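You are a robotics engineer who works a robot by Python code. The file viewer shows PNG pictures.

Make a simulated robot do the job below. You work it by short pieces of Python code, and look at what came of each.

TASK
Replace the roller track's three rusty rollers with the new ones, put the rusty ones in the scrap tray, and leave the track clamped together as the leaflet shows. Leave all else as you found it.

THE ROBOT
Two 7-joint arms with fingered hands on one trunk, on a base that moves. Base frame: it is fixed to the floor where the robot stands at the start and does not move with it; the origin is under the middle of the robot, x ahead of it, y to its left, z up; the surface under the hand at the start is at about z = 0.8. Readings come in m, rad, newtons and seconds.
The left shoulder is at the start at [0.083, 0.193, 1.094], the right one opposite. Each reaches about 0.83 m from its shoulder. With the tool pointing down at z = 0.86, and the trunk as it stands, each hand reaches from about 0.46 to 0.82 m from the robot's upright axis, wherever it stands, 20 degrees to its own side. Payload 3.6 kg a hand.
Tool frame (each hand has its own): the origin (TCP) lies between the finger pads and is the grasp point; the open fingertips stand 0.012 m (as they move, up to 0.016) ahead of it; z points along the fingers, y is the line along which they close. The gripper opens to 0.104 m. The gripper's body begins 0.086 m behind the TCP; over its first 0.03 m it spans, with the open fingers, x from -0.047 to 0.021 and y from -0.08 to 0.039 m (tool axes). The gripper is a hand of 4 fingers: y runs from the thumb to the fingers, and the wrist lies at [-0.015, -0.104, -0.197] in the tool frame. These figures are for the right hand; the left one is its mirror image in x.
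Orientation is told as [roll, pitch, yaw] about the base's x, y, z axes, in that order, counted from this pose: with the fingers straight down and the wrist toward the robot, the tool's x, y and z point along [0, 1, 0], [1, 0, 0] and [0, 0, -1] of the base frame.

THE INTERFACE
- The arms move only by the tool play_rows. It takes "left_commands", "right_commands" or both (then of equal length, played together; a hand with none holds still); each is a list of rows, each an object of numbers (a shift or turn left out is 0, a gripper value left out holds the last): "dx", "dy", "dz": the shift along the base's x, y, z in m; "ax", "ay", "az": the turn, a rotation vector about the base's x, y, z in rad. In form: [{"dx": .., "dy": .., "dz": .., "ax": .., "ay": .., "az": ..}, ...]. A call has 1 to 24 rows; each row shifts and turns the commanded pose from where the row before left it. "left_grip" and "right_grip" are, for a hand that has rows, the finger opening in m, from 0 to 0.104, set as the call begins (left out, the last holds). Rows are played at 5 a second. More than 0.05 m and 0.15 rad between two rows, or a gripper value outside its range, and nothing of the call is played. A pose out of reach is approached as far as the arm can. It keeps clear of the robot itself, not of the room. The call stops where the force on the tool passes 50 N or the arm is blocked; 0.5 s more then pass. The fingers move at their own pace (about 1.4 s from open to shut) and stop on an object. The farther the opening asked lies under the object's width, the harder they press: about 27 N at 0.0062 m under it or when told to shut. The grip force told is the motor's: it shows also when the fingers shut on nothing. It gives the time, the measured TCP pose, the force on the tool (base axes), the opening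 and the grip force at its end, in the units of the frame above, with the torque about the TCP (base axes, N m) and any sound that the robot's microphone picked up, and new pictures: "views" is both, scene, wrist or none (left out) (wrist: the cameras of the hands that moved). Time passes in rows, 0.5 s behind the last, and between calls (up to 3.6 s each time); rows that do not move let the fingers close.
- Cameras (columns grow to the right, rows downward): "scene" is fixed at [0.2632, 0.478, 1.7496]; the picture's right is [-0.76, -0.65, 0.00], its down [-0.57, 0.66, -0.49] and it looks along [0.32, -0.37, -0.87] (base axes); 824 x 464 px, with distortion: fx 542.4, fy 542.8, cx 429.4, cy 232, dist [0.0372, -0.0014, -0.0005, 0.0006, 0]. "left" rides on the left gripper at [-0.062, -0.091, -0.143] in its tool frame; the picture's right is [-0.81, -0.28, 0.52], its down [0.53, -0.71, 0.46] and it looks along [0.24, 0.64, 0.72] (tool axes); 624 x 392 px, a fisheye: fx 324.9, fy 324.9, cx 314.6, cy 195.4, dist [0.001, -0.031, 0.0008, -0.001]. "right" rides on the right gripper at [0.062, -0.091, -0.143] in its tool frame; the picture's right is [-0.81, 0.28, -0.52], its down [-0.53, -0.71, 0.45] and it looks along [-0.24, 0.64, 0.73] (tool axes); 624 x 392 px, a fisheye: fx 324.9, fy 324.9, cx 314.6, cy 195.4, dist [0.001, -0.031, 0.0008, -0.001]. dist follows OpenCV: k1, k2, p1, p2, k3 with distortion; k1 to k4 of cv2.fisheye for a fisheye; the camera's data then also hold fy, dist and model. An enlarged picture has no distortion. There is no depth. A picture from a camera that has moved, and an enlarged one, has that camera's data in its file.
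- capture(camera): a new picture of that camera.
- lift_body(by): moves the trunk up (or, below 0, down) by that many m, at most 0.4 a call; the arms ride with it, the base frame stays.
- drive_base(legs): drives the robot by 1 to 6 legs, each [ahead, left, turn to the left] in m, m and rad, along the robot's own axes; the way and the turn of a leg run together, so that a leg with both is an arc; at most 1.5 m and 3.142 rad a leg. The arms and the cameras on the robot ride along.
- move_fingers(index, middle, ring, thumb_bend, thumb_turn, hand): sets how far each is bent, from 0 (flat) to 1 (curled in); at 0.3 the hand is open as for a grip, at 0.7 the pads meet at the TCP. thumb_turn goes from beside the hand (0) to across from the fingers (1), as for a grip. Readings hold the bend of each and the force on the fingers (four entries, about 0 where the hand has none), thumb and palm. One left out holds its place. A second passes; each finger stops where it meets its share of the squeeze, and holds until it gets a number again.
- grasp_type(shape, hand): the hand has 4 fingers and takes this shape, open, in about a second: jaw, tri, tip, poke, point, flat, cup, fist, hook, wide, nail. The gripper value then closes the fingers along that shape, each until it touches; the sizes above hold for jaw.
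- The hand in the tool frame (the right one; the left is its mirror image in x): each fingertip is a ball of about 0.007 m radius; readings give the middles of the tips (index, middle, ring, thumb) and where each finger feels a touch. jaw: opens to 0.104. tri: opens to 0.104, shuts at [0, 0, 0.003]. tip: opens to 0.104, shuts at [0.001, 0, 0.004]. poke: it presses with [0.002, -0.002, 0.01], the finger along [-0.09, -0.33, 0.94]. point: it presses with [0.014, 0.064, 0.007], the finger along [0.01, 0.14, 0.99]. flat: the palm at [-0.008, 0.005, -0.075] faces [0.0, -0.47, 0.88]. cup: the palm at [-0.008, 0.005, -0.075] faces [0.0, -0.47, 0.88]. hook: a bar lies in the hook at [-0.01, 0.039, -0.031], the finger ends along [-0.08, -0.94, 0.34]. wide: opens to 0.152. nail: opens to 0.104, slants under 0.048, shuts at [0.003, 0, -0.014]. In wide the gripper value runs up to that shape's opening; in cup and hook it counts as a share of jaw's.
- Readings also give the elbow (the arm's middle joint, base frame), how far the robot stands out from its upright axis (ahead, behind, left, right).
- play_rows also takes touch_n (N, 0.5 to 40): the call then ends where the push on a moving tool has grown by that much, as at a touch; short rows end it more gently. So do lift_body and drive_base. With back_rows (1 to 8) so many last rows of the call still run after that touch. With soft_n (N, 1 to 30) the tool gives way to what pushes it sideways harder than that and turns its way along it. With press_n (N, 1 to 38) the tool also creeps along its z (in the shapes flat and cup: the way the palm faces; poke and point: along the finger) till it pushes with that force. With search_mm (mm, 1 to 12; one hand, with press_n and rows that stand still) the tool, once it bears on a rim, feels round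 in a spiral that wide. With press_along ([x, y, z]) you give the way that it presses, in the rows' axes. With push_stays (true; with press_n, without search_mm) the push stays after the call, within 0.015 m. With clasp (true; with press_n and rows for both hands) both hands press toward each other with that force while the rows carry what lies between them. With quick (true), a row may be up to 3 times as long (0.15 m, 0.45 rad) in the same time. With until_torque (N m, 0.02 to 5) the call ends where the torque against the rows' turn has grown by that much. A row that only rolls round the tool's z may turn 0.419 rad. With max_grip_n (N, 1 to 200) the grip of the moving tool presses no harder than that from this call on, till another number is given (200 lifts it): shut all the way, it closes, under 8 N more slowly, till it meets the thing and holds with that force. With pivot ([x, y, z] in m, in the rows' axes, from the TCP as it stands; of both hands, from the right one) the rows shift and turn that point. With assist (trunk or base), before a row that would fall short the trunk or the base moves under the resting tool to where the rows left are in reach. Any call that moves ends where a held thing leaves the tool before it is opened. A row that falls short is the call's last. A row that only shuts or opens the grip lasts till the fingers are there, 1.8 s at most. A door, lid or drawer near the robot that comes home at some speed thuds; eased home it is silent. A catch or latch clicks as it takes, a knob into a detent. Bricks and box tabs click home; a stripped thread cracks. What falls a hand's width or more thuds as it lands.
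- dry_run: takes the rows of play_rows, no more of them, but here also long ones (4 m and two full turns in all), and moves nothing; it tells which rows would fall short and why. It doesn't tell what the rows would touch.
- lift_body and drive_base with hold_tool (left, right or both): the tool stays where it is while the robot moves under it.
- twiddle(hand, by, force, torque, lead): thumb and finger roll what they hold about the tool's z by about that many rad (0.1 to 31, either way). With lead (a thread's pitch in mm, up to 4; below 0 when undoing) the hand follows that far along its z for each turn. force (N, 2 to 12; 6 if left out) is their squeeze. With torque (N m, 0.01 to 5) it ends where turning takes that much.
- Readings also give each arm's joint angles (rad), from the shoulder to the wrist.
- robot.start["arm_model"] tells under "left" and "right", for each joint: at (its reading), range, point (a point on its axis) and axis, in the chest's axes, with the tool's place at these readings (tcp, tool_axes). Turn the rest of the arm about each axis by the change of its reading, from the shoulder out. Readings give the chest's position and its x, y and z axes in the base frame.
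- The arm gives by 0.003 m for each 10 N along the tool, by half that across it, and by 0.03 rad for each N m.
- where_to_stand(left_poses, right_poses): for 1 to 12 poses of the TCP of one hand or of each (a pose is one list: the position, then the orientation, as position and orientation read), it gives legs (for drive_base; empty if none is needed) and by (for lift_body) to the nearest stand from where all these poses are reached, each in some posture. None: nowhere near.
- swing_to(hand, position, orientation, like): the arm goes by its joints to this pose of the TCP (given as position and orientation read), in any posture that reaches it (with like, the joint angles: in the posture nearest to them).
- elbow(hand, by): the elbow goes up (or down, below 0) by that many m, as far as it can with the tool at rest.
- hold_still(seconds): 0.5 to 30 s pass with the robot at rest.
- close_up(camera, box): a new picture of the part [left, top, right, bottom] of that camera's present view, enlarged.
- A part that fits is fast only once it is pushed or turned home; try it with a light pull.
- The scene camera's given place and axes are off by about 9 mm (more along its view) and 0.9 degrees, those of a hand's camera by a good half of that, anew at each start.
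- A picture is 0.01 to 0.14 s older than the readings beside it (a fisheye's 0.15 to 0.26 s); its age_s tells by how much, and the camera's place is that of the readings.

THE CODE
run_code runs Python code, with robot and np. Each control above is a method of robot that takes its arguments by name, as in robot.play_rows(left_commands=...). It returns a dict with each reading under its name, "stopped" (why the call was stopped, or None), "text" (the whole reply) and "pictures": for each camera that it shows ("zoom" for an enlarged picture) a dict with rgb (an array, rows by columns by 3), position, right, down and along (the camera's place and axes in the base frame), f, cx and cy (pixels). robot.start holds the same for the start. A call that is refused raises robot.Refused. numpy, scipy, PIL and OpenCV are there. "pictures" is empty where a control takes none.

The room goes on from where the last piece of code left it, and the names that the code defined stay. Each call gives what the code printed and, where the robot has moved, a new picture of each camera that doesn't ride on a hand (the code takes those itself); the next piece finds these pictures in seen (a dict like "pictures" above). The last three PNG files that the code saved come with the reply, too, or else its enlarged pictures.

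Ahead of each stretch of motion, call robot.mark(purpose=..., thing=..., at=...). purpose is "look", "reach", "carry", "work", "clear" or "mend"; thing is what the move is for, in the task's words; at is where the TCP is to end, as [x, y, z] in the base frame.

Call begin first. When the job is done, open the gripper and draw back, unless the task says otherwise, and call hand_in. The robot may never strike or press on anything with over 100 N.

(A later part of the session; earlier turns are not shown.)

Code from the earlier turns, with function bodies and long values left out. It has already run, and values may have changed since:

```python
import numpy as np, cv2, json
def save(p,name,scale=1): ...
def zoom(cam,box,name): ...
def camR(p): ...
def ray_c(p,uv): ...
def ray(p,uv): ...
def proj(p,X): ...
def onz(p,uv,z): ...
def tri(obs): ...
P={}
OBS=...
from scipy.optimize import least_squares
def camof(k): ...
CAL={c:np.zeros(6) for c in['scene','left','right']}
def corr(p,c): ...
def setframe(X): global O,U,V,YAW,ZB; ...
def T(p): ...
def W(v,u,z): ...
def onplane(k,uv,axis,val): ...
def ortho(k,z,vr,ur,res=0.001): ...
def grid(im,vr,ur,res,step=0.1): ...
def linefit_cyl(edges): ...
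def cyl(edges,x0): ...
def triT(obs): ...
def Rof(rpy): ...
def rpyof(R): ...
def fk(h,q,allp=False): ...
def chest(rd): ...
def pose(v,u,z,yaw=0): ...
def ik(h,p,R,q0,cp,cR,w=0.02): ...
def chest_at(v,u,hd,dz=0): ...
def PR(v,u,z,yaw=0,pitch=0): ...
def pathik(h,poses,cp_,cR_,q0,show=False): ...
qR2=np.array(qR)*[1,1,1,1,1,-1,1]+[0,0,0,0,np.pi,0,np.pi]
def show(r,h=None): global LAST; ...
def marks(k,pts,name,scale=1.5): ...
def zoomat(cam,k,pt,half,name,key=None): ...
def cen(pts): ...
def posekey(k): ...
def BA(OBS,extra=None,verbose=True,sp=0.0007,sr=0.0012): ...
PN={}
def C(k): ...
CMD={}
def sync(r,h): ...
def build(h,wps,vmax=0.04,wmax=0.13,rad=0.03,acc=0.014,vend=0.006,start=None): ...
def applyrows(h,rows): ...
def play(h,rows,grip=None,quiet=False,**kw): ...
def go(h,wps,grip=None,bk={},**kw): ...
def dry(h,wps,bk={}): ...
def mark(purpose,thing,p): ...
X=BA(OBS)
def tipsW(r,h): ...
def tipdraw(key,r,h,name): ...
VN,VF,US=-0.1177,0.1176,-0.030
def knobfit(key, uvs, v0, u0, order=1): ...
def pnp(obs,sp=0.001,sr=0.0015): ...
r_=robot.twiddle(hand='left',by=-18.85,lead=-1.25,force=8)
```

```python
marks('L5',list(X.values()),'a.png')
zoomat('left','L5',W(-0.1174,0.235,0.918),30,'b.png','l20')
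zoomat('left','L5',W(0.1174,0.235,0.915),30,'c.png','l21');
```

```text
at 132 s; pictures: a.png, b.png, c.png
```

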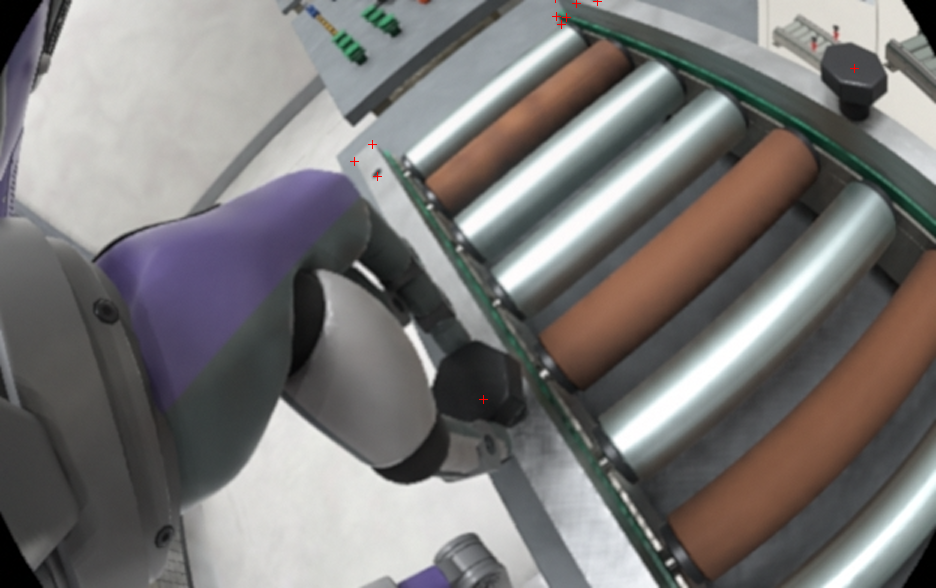

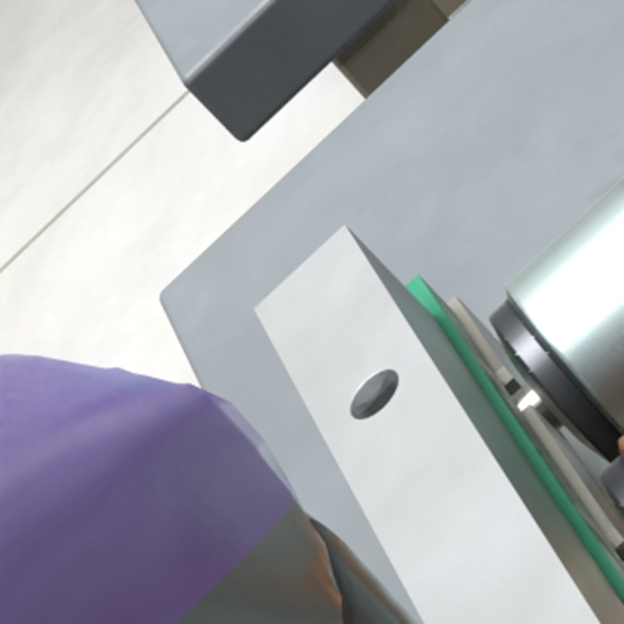

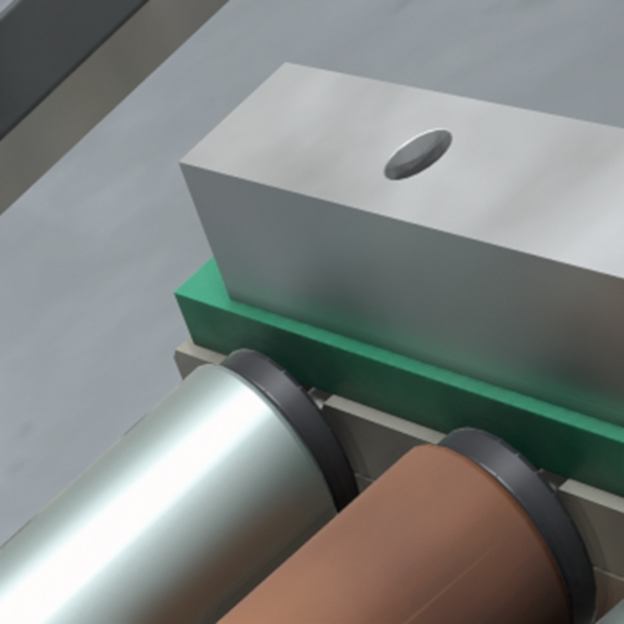

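```python
zoomat('left','L5',X['kF']-[0,0,0.008],32,'a.png','l22')
OBS['hNL']+=[('l20',(374,394)),('l17',(454,241))]; OBS['cNLp']+=[('l20',(346,225)),('l17',(223,280))]; OBS['cNLm']+=[('l20',(254,308)),('l17',(181,478))]
OBS['hFL']+=[('l21',(418.5,154))]; OBS['cFLp']+=[('l21',(286,62))]; OBS['cFLm']+=[('l21',(179,162))]; OBS['gFLm']+=[('l21',(174,294))]; OBS['bbFLm']+=[('l21',(229,299))]; OBS['gbFLm']+=[('l21',(193,343))]
OBS['hNR']+=[('l16',(109.5,431))]; OBS['cNRp']+=[('l16',(388,206))]; OBS['cNRm']+=[('l16',(558,271))]
OBS['kF']+=[('l18',cen([(178,339),(215,255),(298,185),(373,173),(384,235),(313,322),(220,369)]))]
PN.clear(); X=BA(OBS)
print('table corner',onplane('l20',(159,296),'z',0.803))
```

```text
cost 23.072173207304292 {'scene': array([-0.0025,  0.0063, -0.0091,  0.0009, -0.0034, -0.0008]), 'left': array([ 0.0007, -0.    , -0.0053, -0.0001, -0.0002, -0.0072]), 'right': array([-0.0006, -0.002 ,  0.0062,  0.0025, -0.0033,  0.004 ])}
{(np.float64(0.3469), np.float64(0.1356), np.float64(1.1274)): array([-0.0003, -0.0004, -0.0007,  0.0003,  0.0001,  0.0002]), (np.float64(0.3472), np.float64(0.1382), np.float64(1.0977)): array([-0.0004, -0.0001, -0.0002,  0.    , -0.0007,  0.0001]), (np.float64(0.4335), np.float64(0.2219), np.float64(1.241)): array([ 0.0002,  0.001 ,  0.0001, -0.0005,  0.0003,  0.0001]), (np.float64(0.4601), np.float64(-0.1177), np.float64(1.2613)): array([ 0.0007,  0.    ,  0.0002, -0.0003,  0.0007,  0.0006]), (np.float64(0.4758), np.float64(0.076), np.float64(1.1036)): array([ 0.0002,  0.0004,  0.0004, -0.0004,  0.0003, -0.0002]), (np.float64(0.4805), np.float64(0.4365), np.float64(1.241)): array([ 0.0003, -0.0008,  0.0003,  0.0006, -0.    , -0.0005]), (np.float64(0.5093), np.float64(0.0939), np.float64(1.2615)): array([-0.0007, -0.0001, -0.0001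,  0.0004, -0.0008, -0.0004])}
O [0.5697 0.1878 0.    ] yaw -0.18745011571008585 ZB 0.9163405066940127 sd [0.001  0.001  0.0029]
hFL [0.1178 0.2095 0.9162] [0.0001, 0.0002, 0.0, 0.0, 0.0002]
hFR [ 0.1176 -0.2093  0.9163] [0.0001, 0.0001, 0.0001, 0.0001, 0.0002]
cFRp [ 0.1284 -0.2588  0.9163] [0.0001, 0.0003, 0.0003, 0.0001]
cFRm [ 0.1066 -0.2587  0.9162] [0.0002, 0.0001, 0.0003, 0.0002]
gFRm [ 0.1048 -0.274   0.8918] [0.0002, 0.0002, 0.0001, 0.0001]
hNL [-0.1178  0.2095  0.9165] [0.0001, 0.0001, 0.0001, 0.0001, 0.0, 0.0001]
hNR [-0.1176 -0.2097  0.9163] [0.0001, 0.0, 0.0001, 0.0]
cNLp [-0.1068  0.2592  0.9163] [0.0001, 0.0001, 0.0001, 0.0001, 0.0002, 0.0001]
cNLm [-0.1287  0.2592  0.9163] [0.0002, 0.0001, 0.0002, 0.0, 0.0002, 0.0001]
cNRp [-0.1066 -0.2594  0.9162] [0.0003, 0.0001, 0.0001, 0.0001]
cNRm [-0.1284 -0.2591  0.9163] [0.0001, 0.0002, 0.0, 0.0001]
kF [ 0.1174 -0.03    0.9474] [0.0002, 0.0002, 0.0002, 0.0, 0.0002]
rackFa [ 0.0985 -0.3645  0.8243] [0.0001, 0.0001]
rackFb [ 0.0892 -0.3644  0.8242] [0.0002, 0.0002]
rackNa [-0.1289 -0.3649  0.8244] [0.0002, 0.0002]
rackNb [-0.1378 -0.3646  0.8243] [0.0001, 0.0001]
cFLp [0.1288 0.259  0.9162] [0.0001, 0.0001, 0.0001, 0.0001]
cFLm [0.1069 0.259  0.9162] [0.0002, 0.0001, 0.0001, 0.0]
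gFLm [0.1046 0.2739 0.8922] [0.0001, 0.0001, 0.0002, 0.0001]
gFLp [0.131  0.2743 0.8913] [0.0001, 0.0001]
kN [-0.1179 -0.0301  0.9473] [0.0004, 0.0003, 0.0001]
bbFLm [0.1069 0.259  0.8927] [0.0002, 0.0002, 0.0002]
gbFLm [0.1048 0.2741 0.8828] [0.0001, 0.0002, 0.0001]
table corner [-0.1874  0.5387  0.803 ]
at 132 s; pictures: a.png
```

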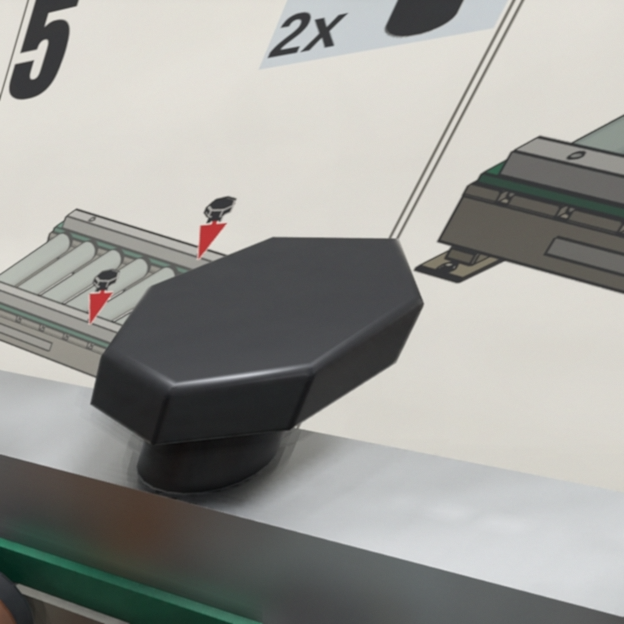

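```python
sync(r_,'left'); p=T(CMD['left'][0]); print(p)
K1=(-0.11,0.33); K2=(-0.025,0.33)
wps=[PR(p[0],p[1],1.0,80.7),PR(K1[0],K1[1]-0.01,0.985,5),PR(K1[0],K1[1],0.848,0)]
dry('left',wps)
mark('carry','near clamp knob',W(K1[0],K1[1],0.833))
r_=go('left',wps,bk=dict(acc=0.008,rad=0.025),views='wrist')
P['L6']=r_['pictures']['left']; print(r_['left_touch'])
zoomat('left','L6',np.array(r_['left_position'])-[0,0,0.01],75,'a.png','l23')
zoomat('scene','S1',W(VN,US,0.92),30,'b.png','s11');
```

```text
[-0.1174 -0.028   0.9583]
17 every row is in reach
left fingertips at the last pose, as now bent (base frame): [[0.546, 0.528, 0.844], [0.522, 0.542, 0.907], [0.524, 0.558, 0.914], [0.499, 0.537, 0.845]]
t 136.0 stopped: None
  left vuz [-0.1104  0.3296  0.8479] rpy(deg, track yaw) [ 0.   -0.06  0.31] F vuz [-0.3 -0.2  0.5] Tq [0.03 0.02 0.  ] w 0.0285 gf 27.0 ff [26.3, 0.0, 0.0, 0.0, 26.3, 0.1] q [2.243, 1.504, -1.855, 2.154, 1.101, -0.855, 0.639]
   left_touch : [[-0.0011, 0.0193, 0.0039], None, None, [0.0006, -0.0182, 0.0038]]
   left joints allow a turn about the tool's z of : [3.491, -2.269]
   cmd [-0.11   0.33   0.848] rows 19
[[-0.0011, 0.0193, 0.0039], None, None, [0.0006, -0.0182, 0.0038]]
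at 136 s; pictures: scene, a.png, b.png
```

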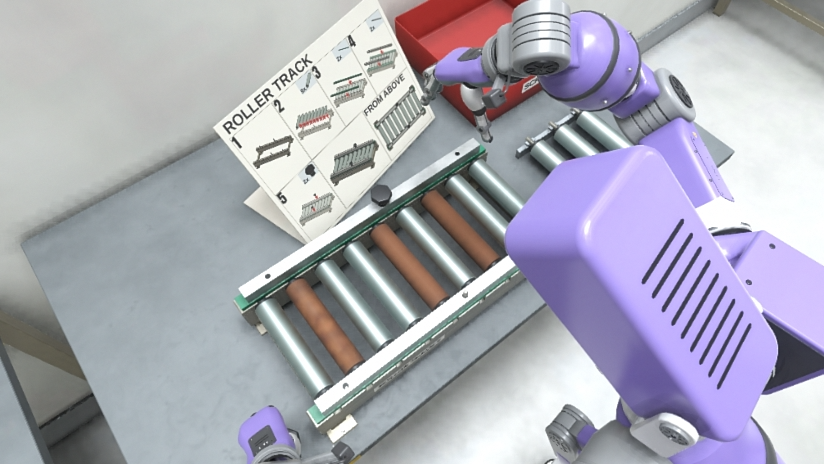

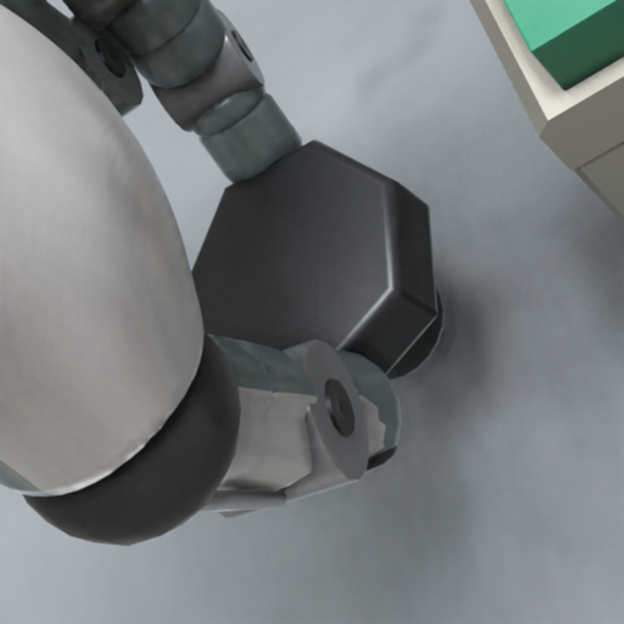

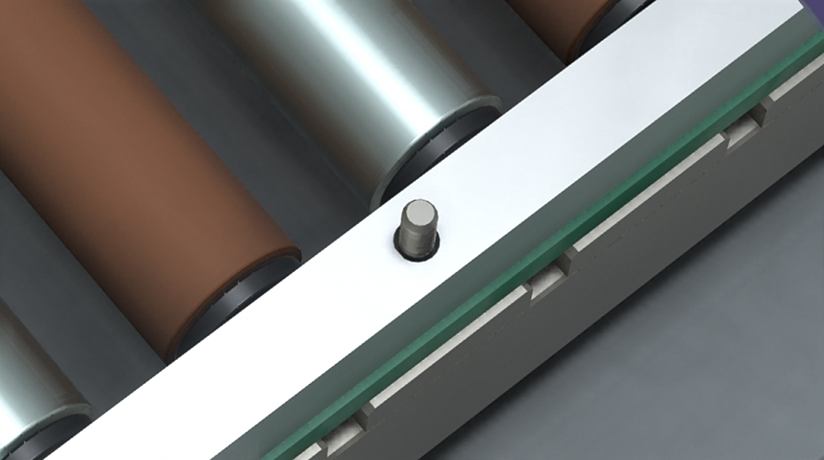

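```python
print('stud top',onplane('s11',(421,213),'u',US),onplane('s11',(421,213),'v',VN),'hole',onplane('s11',(417,240),'z',ZB))
def down(h,dist,step=0.002,touch=2.5,**kw):
    n=int(np.ceil(dist/step-1e-9)); return play(h,[{'dz':-dist/n}]*n,touch_n=touch,**kw)
r_=down('left',0.022,0.002,2.5)
print(r_['left_touch'])
P['L7']=robot.capture(camera='left')['pictures']['left']
zoomat('left','L7',np.array(r_['left_position'])-[0,0,0.01],75,'a.png','l24');
```

```text
stud top [-0.1179 -0.03    0.9315] [-0.1177 -0.0302  0.9308] hole [-0.1177 -0.0301  0.9163]
t 138.5 stopped: stopped in row 10 (left hand): the force on the tool changed by as much as was asked; the commanded pose now lies on the row's line, as far along as the tool got
  left vuz [-0.1098  0.3298  0.8327] rpy(deg, track yaw) [ 0.   -0.06  0.43] F vuz [-0.   0.2  0.5] Tq [-0.01 -0.    0.  ] w 0.0285 gf 26.7 ff [25.8, 0.0, 0.0, 0.0, 26.1, 0.1] q [2.204, 1.496, -1.871, 2.143, 1.056, -0.815, 0.665]
   left_touch : [[-0.001, 0.0186, 0.0031], None, None, [-0.0025, -0.0198, 0.0029]]
   left joints allow a turn about the tool's z of : [3.491, -2.269]
   stopped in row 10 (left hand) : the force on the tool changed by as much as was asked; the commanded pose now lies on the row's line, as far along as the tool got
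   cmd [-0.1098  0.3298  0.8327] rows 11
[[-0.001, 0.0186, 0.0031], None, None, [-0.0025, -0.0198, 0.0029]]
at 138 s; pictures: scene, a.png
```

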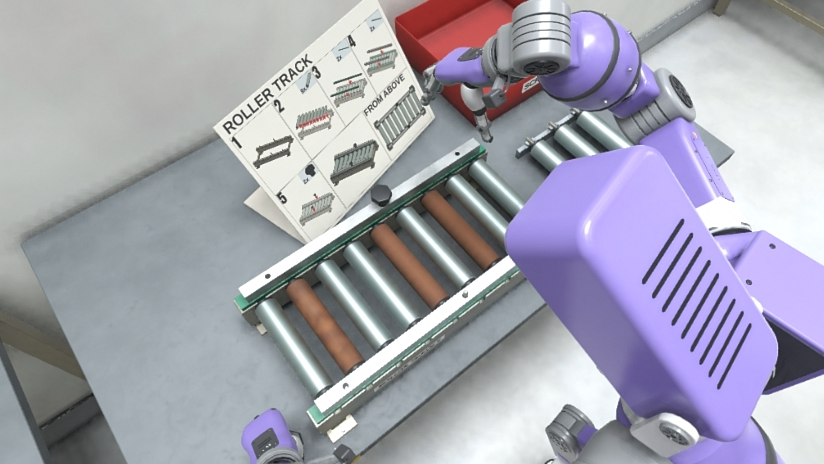

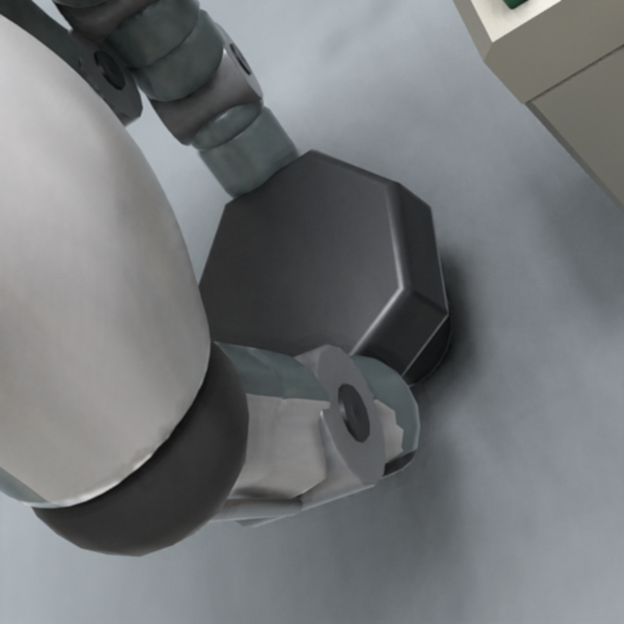

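```python
mark('clear','near clamp knob',W(K1[0],K1[1],0.87))
r_=play('left',[{}],grip=0.056,quiet=True)
P['L8']=robot.capture(camera='left')['pictures']['left']
zoomat('left','L8',np.array(r_['left_position'])-[0,0,0.01],75,'a.png','l25')
mark('reach','far clamp knob',W(VF,US,0.9455))
wps=[PR(K1[0],K1[1],0.985,0),PR(VF,US,1.0,0),PR(VF,US,0.9455,0)]
r_=go('left',wps,bk=dict(acc=0.012,rad=0.04),views='wrist')
P['L9']=r_['pictures']['left']
zoomat('left','L9',W(VF,US,0.94),70,'b.png','l26'); tipdraw('l26',r_,'left','b.png')
zoomat('scene','S1',W(K1[0],K1[1],0.82),30,'c.png','s12');
```

```text
t 143.9 stopped: None
  left vuz [ 0.118  -0.0301  0.9448] rpy(deg, track yaw) [ 0.06 -0.06 -0.2 ] F vuz [ 0.2  0.4 -0.5] Tq [-0.02 -0.04  0.  ] w 0.0576 gf 0.0 ff [0.0, 0.0, 0.0, 0.1, 0.1, 0.0] q [2.295, 0.148, -1.676, 1.319, 1.178, -1.189, 1.091]
   left joints allow a turn about the tool's z of : [1.396, -1.047]
   cmd [ 0.1176 -0.03    0.9455] rows 18
252 102 | 19 215 | -146 279 | 385 532 |
at 144 s; pictures: scene, a.png, b.png, c.png
```

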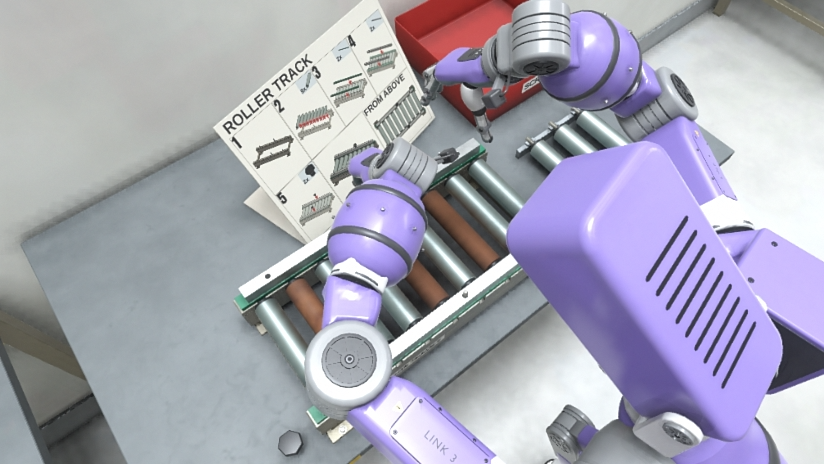

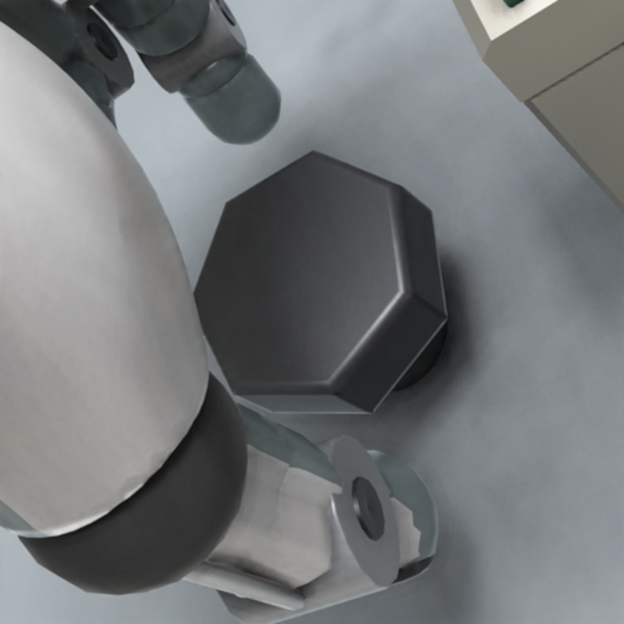

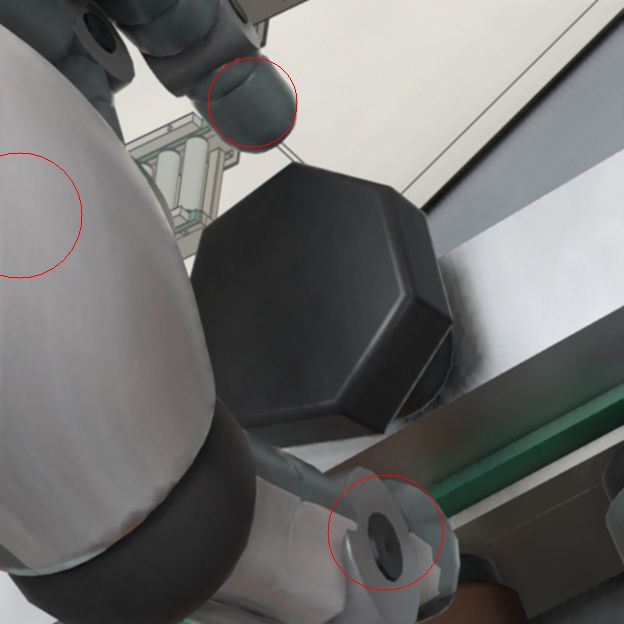

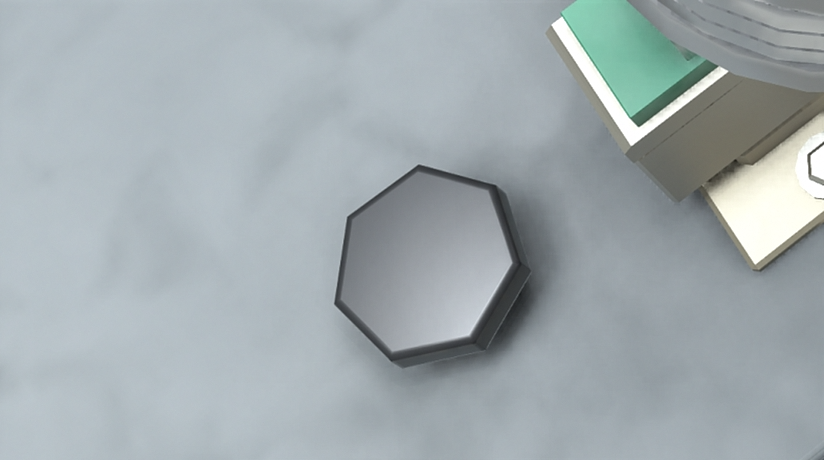

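```python
cpn,cRn=chest(r_)
q,e,m=ik('right',*PR(0.0,-0.38,1.07,80),qR2,cpn,cRn); print(q,e,m)
pw=pose(0.0,-0.38,1.07,80)
mark('clear','right hand, ready for the rollers',pw[:3])
r_=robot.swing_to(hand='right',position=pw[:3],orientation=pw[3:],like=[float(x) for x in q])
show(r_); sync(r_,'right')
P['R3']=robot.capture(camera='right')['pictures']['right']; marks('R3',list(X.values()),'a.png')
```

```text
[ 2.1313  1.3302 -1.0021  1.4287  2.0725 -1.779  -0.9082] 4.598605744993845e-16 0.22811647145478542
t 150.3 stopped: None
  left vuz [ 0.1179 -0.0301  0.9453] rpy(deg, track yaw) [ 0.06 -0.17 -0.2 ] F vuz [ 0.3 -0.   0.4] Tq [-0.02  0.01  0.  ] w 0.0576 gf 0.1 ff [0.0, 0.0, 0.0, 0.0, 0.1, 0.0] q [2.295, 0.148, -1.676, 1.319, 1.176, -1.189, 1.093]
  right vuz [ 0.0003 -0.3797  1.0704] rpy(deg, track yaw) [ 0.    0.   79.84] F vuz [-0.5  0.8  0.3] Tq [-0.01 -0.   -0.02] w 0.1038 gf 0.1 ff [0.0, 0.0, 0.0, 0.0, 0.0, 0.1] q [2.033, 1.307, -0.869, 1.419, 2.037, -1.81, -0.895]
at 150 s; pictures: scene, a.png
```

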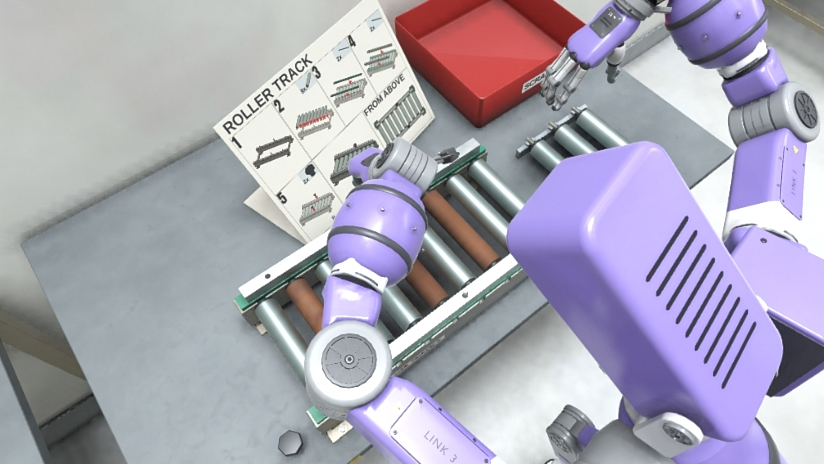

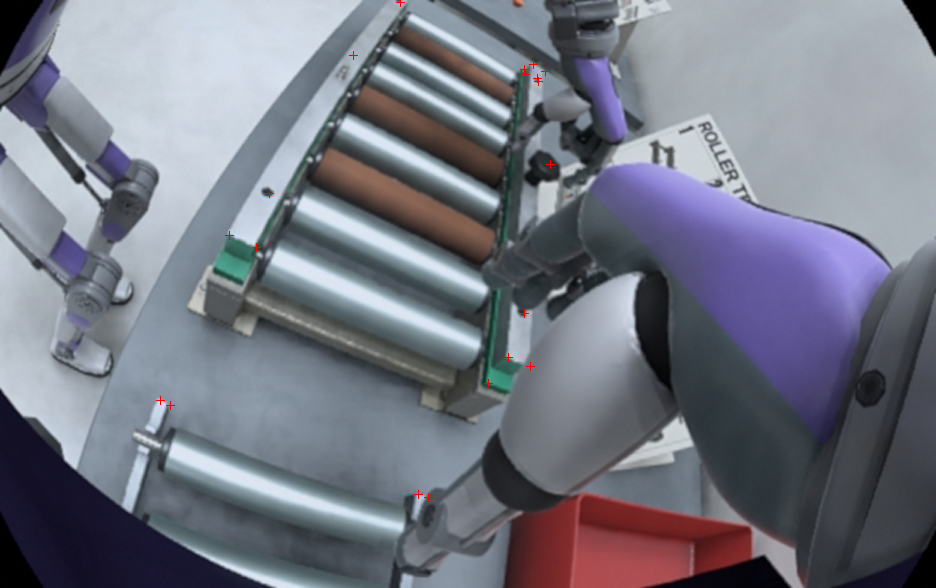

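```python
zoomat('right','R3',W(VF,US,0.945),34,'a.png','r12'); tipdraw('r12',r_,'left','a.png')
zoomat('right','R3',W(VN,-0.24,0.905),36,'b.png','r13')
zoomat('right','R3',W(VF,-0.25,0.905),36,'c.png','r14');
```

```text
418 423 | 434 147 | 453 63 | 167 260 |
at 150 s; pictures: a.png, b.png, c.png
```

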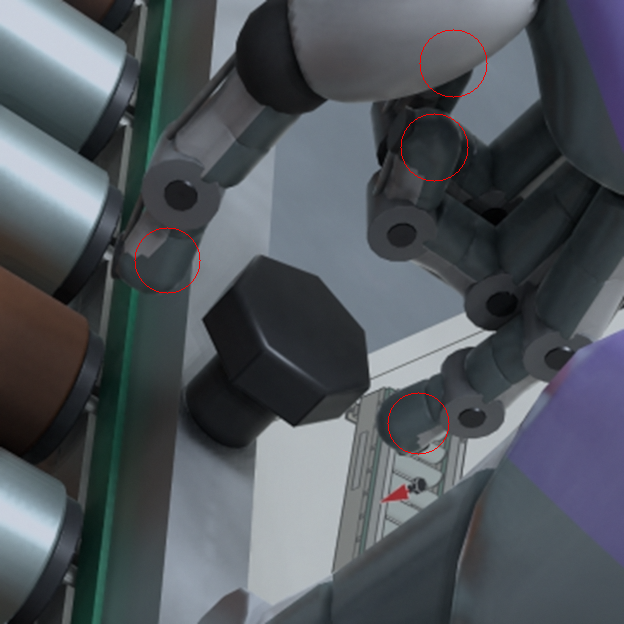

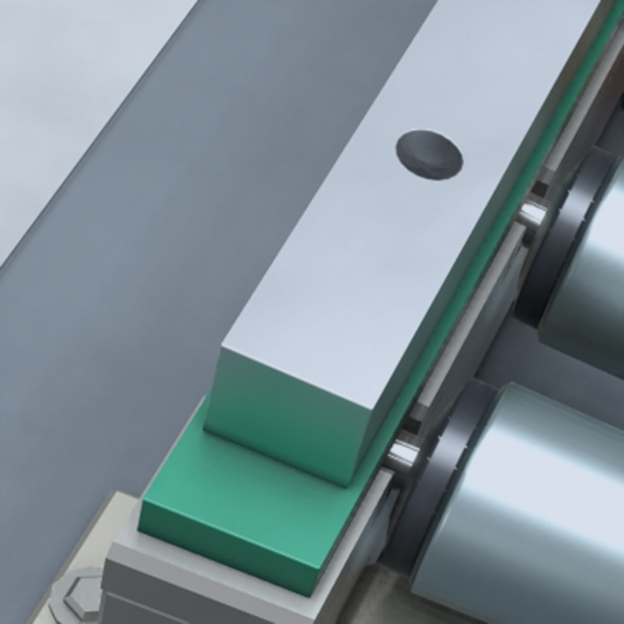

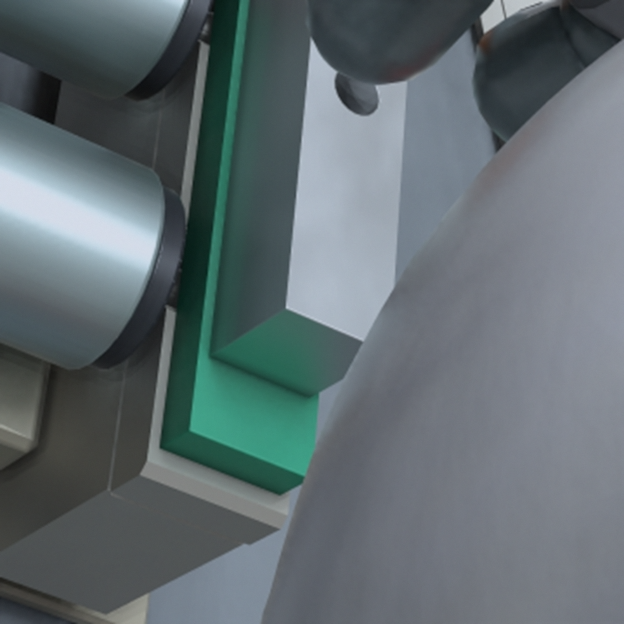

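```python
OBS['hNR']+=[('r13',(429.5,154.5))]; OBS['cNRm']+=[('r13',(222,346))]; OBS['cNRp']+=[('r13',(371,409))]
OBS['cFRm']+=[('r14',(286,308))]; OBS['gFRm']+=[('r14',(190,431))]
OBS['kF']+=[('r12',cen([(260,255),(315,275),(364,327),(369,378),(325,393),(267,346),(237,287)])),('l22',cen([(274,237),(393,238),(421,301),(312,370),(170,385),(103,357),(149,286)]))]
X=BA(OBS,verbose=False); print(O,YAW,ZB,CAL); print({k:T(X[k]) for k in['hFL','hFR','hNL','hNR','kF','kN','gFRm']})
mark('work','far clamp knob',W(VF,US,0.955))
r_=robot.twiddle(hand='left',by=-31,lead=-1.3,force=8)
show(r_,'left'); print(r_['left_fingertips'])
P['L10']=robot.capture(camera='left')['pictures']['left']
zoomat('left','L10',W(VF,US,0.945),70,'a.png','l27')
zoomat('right',None,W(VF,US,0.945),34,'b.png','r15');
```

```text
[0.57   0.1874 0.    ] -0.18780067688726124 0.9165830353935105 {'scene': array([-0.0037,  0.0071, -0.0089,  0.0023, -0.0021, -0.0005]), 'left': array([ 0.0006, -0.0001, -0.0051,  0.001 ,  0.0005, -0.0068]), 'right': array([-0.0005, -0.0018,  0.0058,  0.0025, -0.0011,  0.0039])}
{'hFL': array([0.1177, 0.2094, 0.9165]), 'hFR': array([ 0.1177, -0.2094,  0.9166]), 'hNL': array([-0.1177,  0.2095,  0.9167]), 'hNR': array([-0.1177, -0.2096,  0.9166]), 'kF': array([ 0.1174, -0.0301,  0.9478]), 'kN': array([-0.1179, -0.0299,  0.9475]), 'gFRm': array([ 0.105 , -0.2742,  0.892 ])}
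t 214.4 stopped: None
  left vuz [ 0.1192 -0.027   0.9464] rpy(deg, track yaw) [-0.4   0.34 39.87] F vuz [ 1.1 -0.2 -0.3] Tq [0.03 0.02 0.  ] w 0.0432 gf 0.0 ff [0.0, 0.1, 0.1, 0.0, 0.0, 0.0] q [2.089, -0.103, -1.318, 1.049, 0.74, -1.765, 1.51]
   left_mean force : [-0.19, -0.27, -0.21]
   right_mean force : [-0.04, 0.06, 0.0]
   fingers rolled : -6.981
   strokes : 7
[[-0.0003, 0.0295, 0.0045], [0.0092, -0.004, -0.0465], [0.0258, -0.0068, -0.056], [0.0007, -0.0298, 0.0029]]
at 214 s; pictures: scene, a.png, b.png
```

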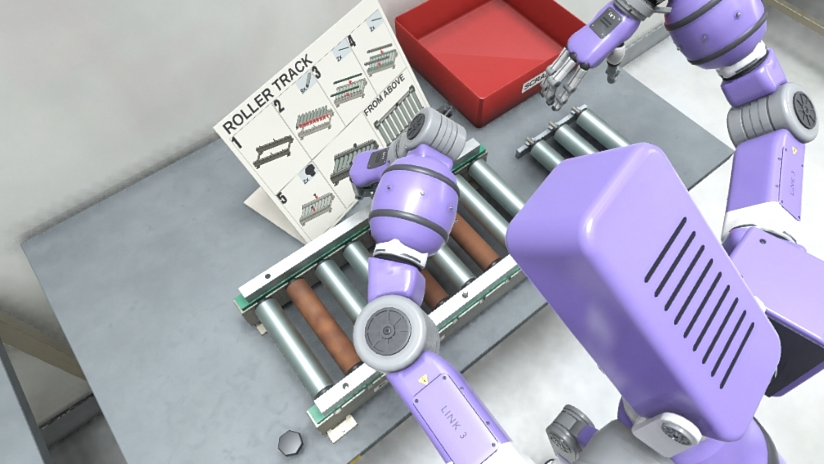

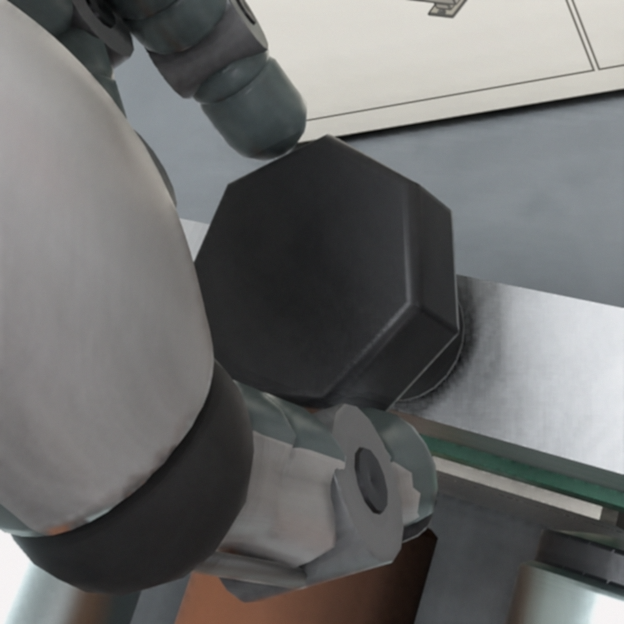

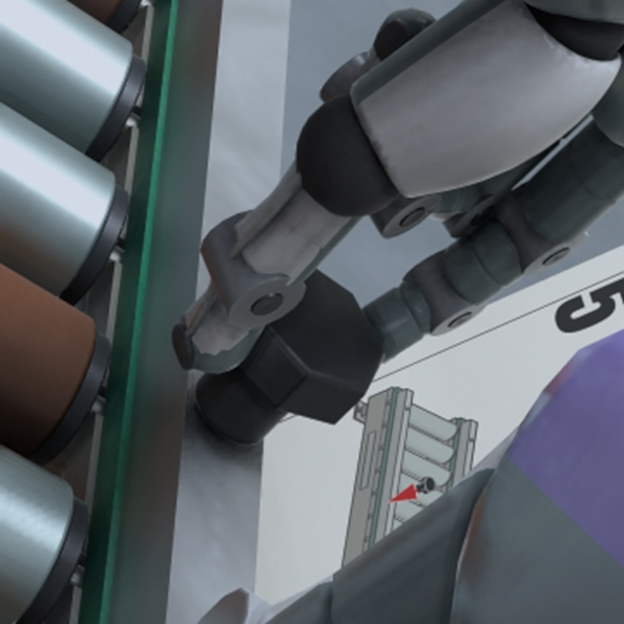

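```python
sync(r_,'left')
def yawof(h): return np.degrees((rpyof(CMD[h][1])[2]-YAW+np.pi)%(2*np.pi)-np.pi)
def turnrows(h,v,u,z,yaw,wm=0.26,y0=None):
    # pure roll about the tool's z to the given track yaw, with the small remaining shift spread over the rows
    p0,Ra=CMD[h]; y0=yawof(h) if y0 is None else y0; A=np.radians(yaw-y0); n=1
    while True:
        st=np.minimum(wm,np.minimum(0.09*(np.arange(n)+1),0.06+0.09*np.arange(n)[::-1]))
        if st.sum()>=abs(A): break
        n+=1
    f=st/st.sum(); d=W(v,u,z)-p0
    return [dict(dx=float(d[0]*k),dy=float(d[1]*k),dz=float(d[2]*k),az=float(A*k)) for k in f]
def brief(r,h='left'):
    f=np.array(r[h+'_force']); o=r[h+'_orientation']
    print('t',r['clock'],T(r[h+'_position']),np.round(np.degrees([o[0],o[1],o[2]-YAW]),1),'F',np.round([f@V,f@U,f[2]],1),'Tz',r[h+'_wrist_torque'][2],'w',r[h+'_gripper_width'],'gf',r[h+'_grip_force'],r['stopped'] or '',r.get('sound',''))
PITCH=0.0013; turned=6.98; zk=0.9455+PITCH*turned/6.283
rows=build('left',[PR(VF,US,zk,35)],vmax=0.02,acc=0.02,vend=0.02)
CM=CMD['left']; applyrows('left',rows); rows2=turnrows('left',VF,US,zk,-65); CMD['left']=CM
print(robot.dry_run(left_commands=rows+rows2+[dict(az=0.25)]*8)['text'])
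r_=play('left',rows+rows2,grip=0.052,quiet=True); brief(r_)
def stroke(v,u,ya,yb,back=True,grip=10):
    global turned,zk,r_
    turned+=np.radians(yb-ya); zk=0.9455+PITCH*turned/6.283
    r_=play('left',[{}]+turnrows('left',v,u,zk,yb,y0=ya),grip=0.0,max_grip_n=grip,quiet=True); brief(r_)
    if r_['stopped']: return False
    if back:
        r_=play('left',[{}]+turnrows('left',v,u,zk,ya,wm=0.33,y0=yb),grip=0.052,quiet=True); brief(r_)
    return not r_['stopped']
stroke(VF,US,-65,50); print(turned)
zoomat('right',None,W(VF,US,0.945),34,'b.png','r15');
```

```text
every row is in reach
left fingertips at the last pose, as now bent (base frame): [[0.703, 0.154, 0.943], [0.672, 0.14, 0.994], [0.659, 0.151, 1.003], [0.657, 0.118, 0.944]]
t 216.8 [ 0.1174 -0.0305  0.9475] [  0.1  -0.3 -64.9] F [ 0.  -0.1 -0.4] Tz -0.01 w 0.051 gf 0.0  
t 220.3 [ 0.1182 -0.029   0.948 ] [ 0.1 -0.3 50.4] F [ 3.7 -0.1  0.4] Tz -0.03 w 0.0325 gf 10.0  
t 225.2 [ 0.118  -0.0298  0.9481] [  0.1  -0.2 -64.9] F [ 0.9  0.1 -0.6] Tz -0.05 w 0.0526 gf 0.1  
8.987128639793479
at 225 s; pictures: scene, b.png
```

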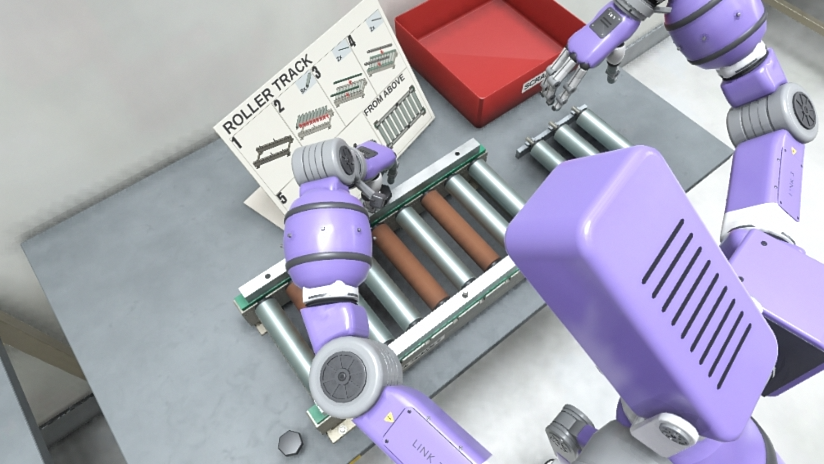

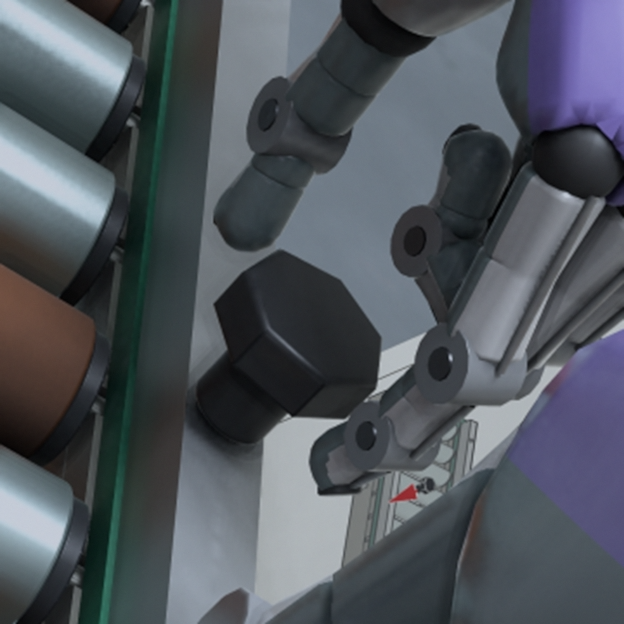

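```python
print(knobfit('r15',[(281,250),(343,283),(381,339),(367,388),(325,383),(267,332),(248,272)],VF,US,-1))
ok=True
for i in range(8):
    ok=stroke(VF,US,-65,50)
    if not ok: break
zoomat('right',None,W(VF,US,0.945),34,'a.png','r16')
if ok:
    stroke(VF,US,-65,40,back=False); print(turned)
    r_=play('left',[{'dz':0.0015}]*4,touch_n=4)
    zoomat('right',None,W(VF,US,0.945),34,'b.png','r17');
```

```text
(np.float64(0.9495796457131959), np.float64(20.320066769503015), np.float64(7.301442912113032))
t 228.5 [ 0.1194 -0.0293  0.9477] [-0.1 -0.4 50. ] F [ 3.6 -0.1  0.2] Tz -0.01 w 0.0326 gf 9.9  
t 231.9 [ 0.1183 -0.0312  0.9484] [ -0.1  -0.5 -65. ] F [-0.8  0.6  0. ] Tz 0.01 w 0.0521 gf 0.0  
t 235.5 [ 0.1183 -0.0296  0.949 ] [ 0.1 -0.2 50.1] F [ 2.5  1.3 -0.3] Tz -0.02 w 0.0328 gf 9.7  
t 238.9 [ 0.117  -0.032   0.9481] [ -0.1  -0.3 -64.8] F [-0.3 -1.   0. ] Tz -0.01 w 0.0525 gf 0.0  
t 242.6 [ 0.1201 -0.0298  0.9481] [-0.2 -0.2 50.2] F [ 2.4  0.1 -2. ] Tz -0.06 w 0.0346 gf 9.7  
t 246.2 [ 0.1171 -0.0306  0.9494] [ -0.2  -0.4 -64.9] F [0.1 0.5 0.8] Tz 0.0 w 0.0524 gf 0.0  
t 249.8 [ 0.121  -0.029   0.9499] [-0.2 -0.6 50.3] F [ 4.8 -1.2  0.4] Tz -0.02 w 0.0339 gf 10.1  
t 253.8 [ 0.1188 -0.0294  0.9505] [ -0.2  -0.6 -65.3] F [-0.4 -0.5 -0.1] Tz 0.02 w 0.0522 gf 0.0  
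t 257.5 [ 0.1191 -0.0292  0.9508] [-0.5 -0.6 50.2] F [ 2.9  1.4 -0.8] Tz -0.05 w 0.0329 gf 10.4  
t 260.8 [ 0.1185 -0.0301  0.9494] [ -0.2  -0.2 -64.9] F [-0.  -1.   0.7] Tz -0.01 w 0.0528 gf 0.0  
t 264.3 [ 0.1201 -0.0304  0.9494] [-0.2 -0.3 50.2] F [ 4.8  0.7 -0.3] Tz -0.05 w 0.0348 gf 9.9  
t 267.8 [ 0.1182 -0.0315  0.9508] [  0.   -0.4 -65. ] F [0.2 0.  0.4] Tz 0.02 w 0.0523 gf 0.1  
t 271.0 [ 0.1201 -0.0298  0.9513] [-0.3 -0.5 50. ] F [4.7 1.5 0.1] Tz -0.02 w 0.0329 gf 9.8  
t 275.0 [ 0.1179 -0.0313  0.9515] [ -0.1  -0.2 -65.3] F [-0.2 -0.2 -0.7] Tz -0.03 w 0.0529 gf 0.1  
t 278.7 [ 0.1203 -0.0292  0.9511] [-0.2 -0.3 50.1] F [4.5 1.1 0.7] Tz -0.06 w 0.0346 gf 9.9  
t 282.7 [ 0.1178 -0.0297  0.9515] [ -0.1  -0.3 -65.2] F [-0.3 -0.3  0.7] Tz 0.0 w 0.052 gf 0.1  
t 286.1 [ 0.1189 -0.0302  0.952 ] [ 0.  -0.4 40. ] F [ 1.9 -0.4  0.1] Tz 0.01 w 0.034 gf 9.9  
26.876753472735352
t 287.2 stopped: None
  left vuz [ 0.1177 -0.0286  0.9573] rpy(deg, track yaw) [-0.11 -0.11 40.21] F vuz [ 2.7  0.3 -0.3] Tq [ 0.02 -0.04 -0.01] w 0.0339 gf 10.4 ff [10.6, 0.0, 0.1, 0.1, 8.4, 0.1] q [2.185, -0.098, -1.491, 1.04, 0.927, -1.693, 1.583]
   left_touch : [[0.001, 0.0192, 0.004], None, None, [0.0012, -0.0198, 0.003]]
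   left joints allow a turn about the tool's z of : [2.094, -0.349]
   cmd [ 0.1176 -0.03    0.9571] rows 4
at 287 s; pictures: scene, a.png, b.png
```

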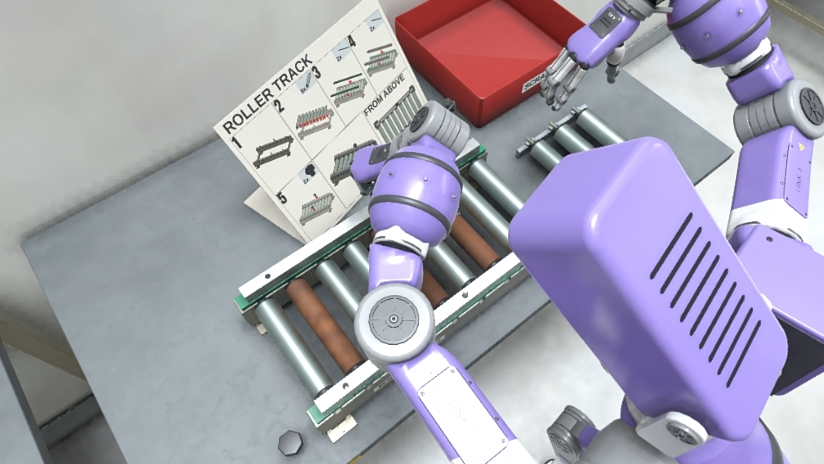

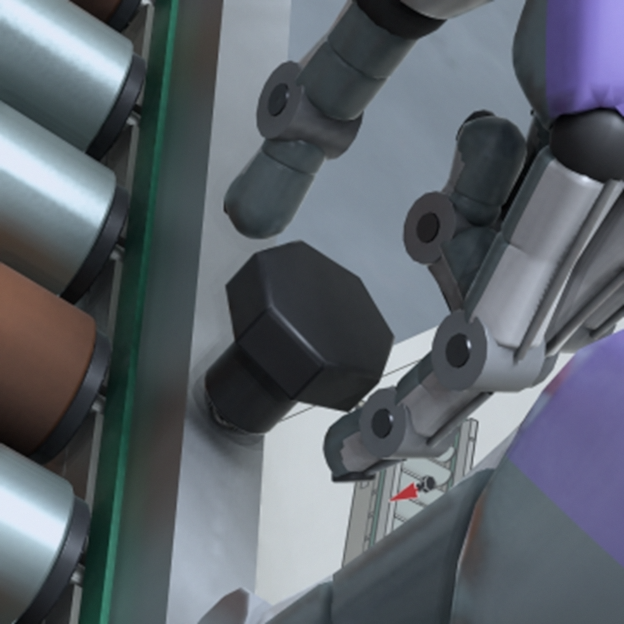

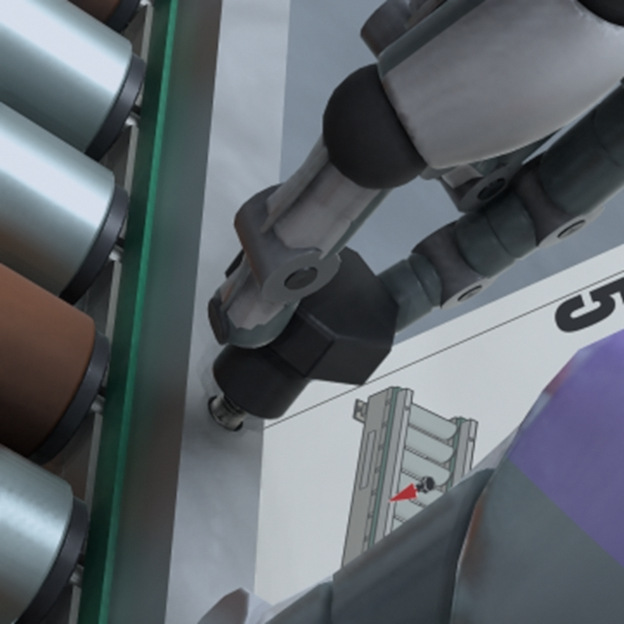

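```python
mark('carry','far clamp knob',W(K2[0],K2[1],0.833))
wps=[PR(VF+0.001,US,0.995,40),PR(K2[0],K2[1]-0.01,0.985,3),PR(K2[0],K2[1],0.842,0)]
r_=go('left',wps,bk=dict(acc=0.008,rad=0.022),max_grip_n=15)
r_=down('left',0.016,0.002,2.0)
P['L11']=robot.capture(camera='left')['pictures']['left']
zoomat('left','L11',np.array(r_['left_position'])-[0,0,0.01],75,'a.png','l28')
zoomat('right',None,W(VF,US,0.925),24,'b.png','r18');
```

```text
t 291.3 stopped: None
  left vuz [-0.025   0.3298  0.8429] rpy(deg, track yaw) [ 0.11 -0.23 -0.01] F vuz [-1.1 -0.3 -0.8] Tq [ 0.04  0.01 -0.01] w 0.032 gf 14.8 ff [13.7, 0.1, 0.0, 0.1, 13.7, 0.0] q [1.906, 1.237, -1.477, 1.85, 1.131, -0.892, 0.559]
   left_touch : [[-0.0011, 0.0197, 0.0037], None, None, [0.0005, -0.0199, 0.0027]]
   left joints allow a turn about the tool's z of : [2.967, -2.793]
   cmd [-0.025  0.33   0.842] rows 18
t 293.5 stopped: stopped in row 8 (left hand): the force on the tool changed by as much as was asked; the commanded pose now lies on the row's line, as far along as the tool got
  left vuz [-0.0236  0.3295  0.8302] rpy(deg, track yaw) [ 0.23 -0.23 -0.01] F vuz [ 1.5 -0.1  0.9] Tq [0.01 0.   0.01] w 0.032 gf 15.1 ff [13.8, 0.1, 0.0, 0.1, 13.8, 0.0] q [1.88, 1.23, -1.482, 1.841, 1.107, -0.867, 0.571]
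   left_touch : [[-0.0011, 0.0197, 0.0041], None, None, [0.0006, -0.0197, 0.0031]]
   left joints allow a turn about the tool's z of : [2.967, -2.793]
   stopped in row 8 (left hand) : the force on the tool changed by as much as was asked; the commanded pose now lies on the row's line, as far along as the tool got
   cmd [-0.0236  0.3295  0.8302] rows 8
at 293 s; pictures: scene, a.png, b.png
```

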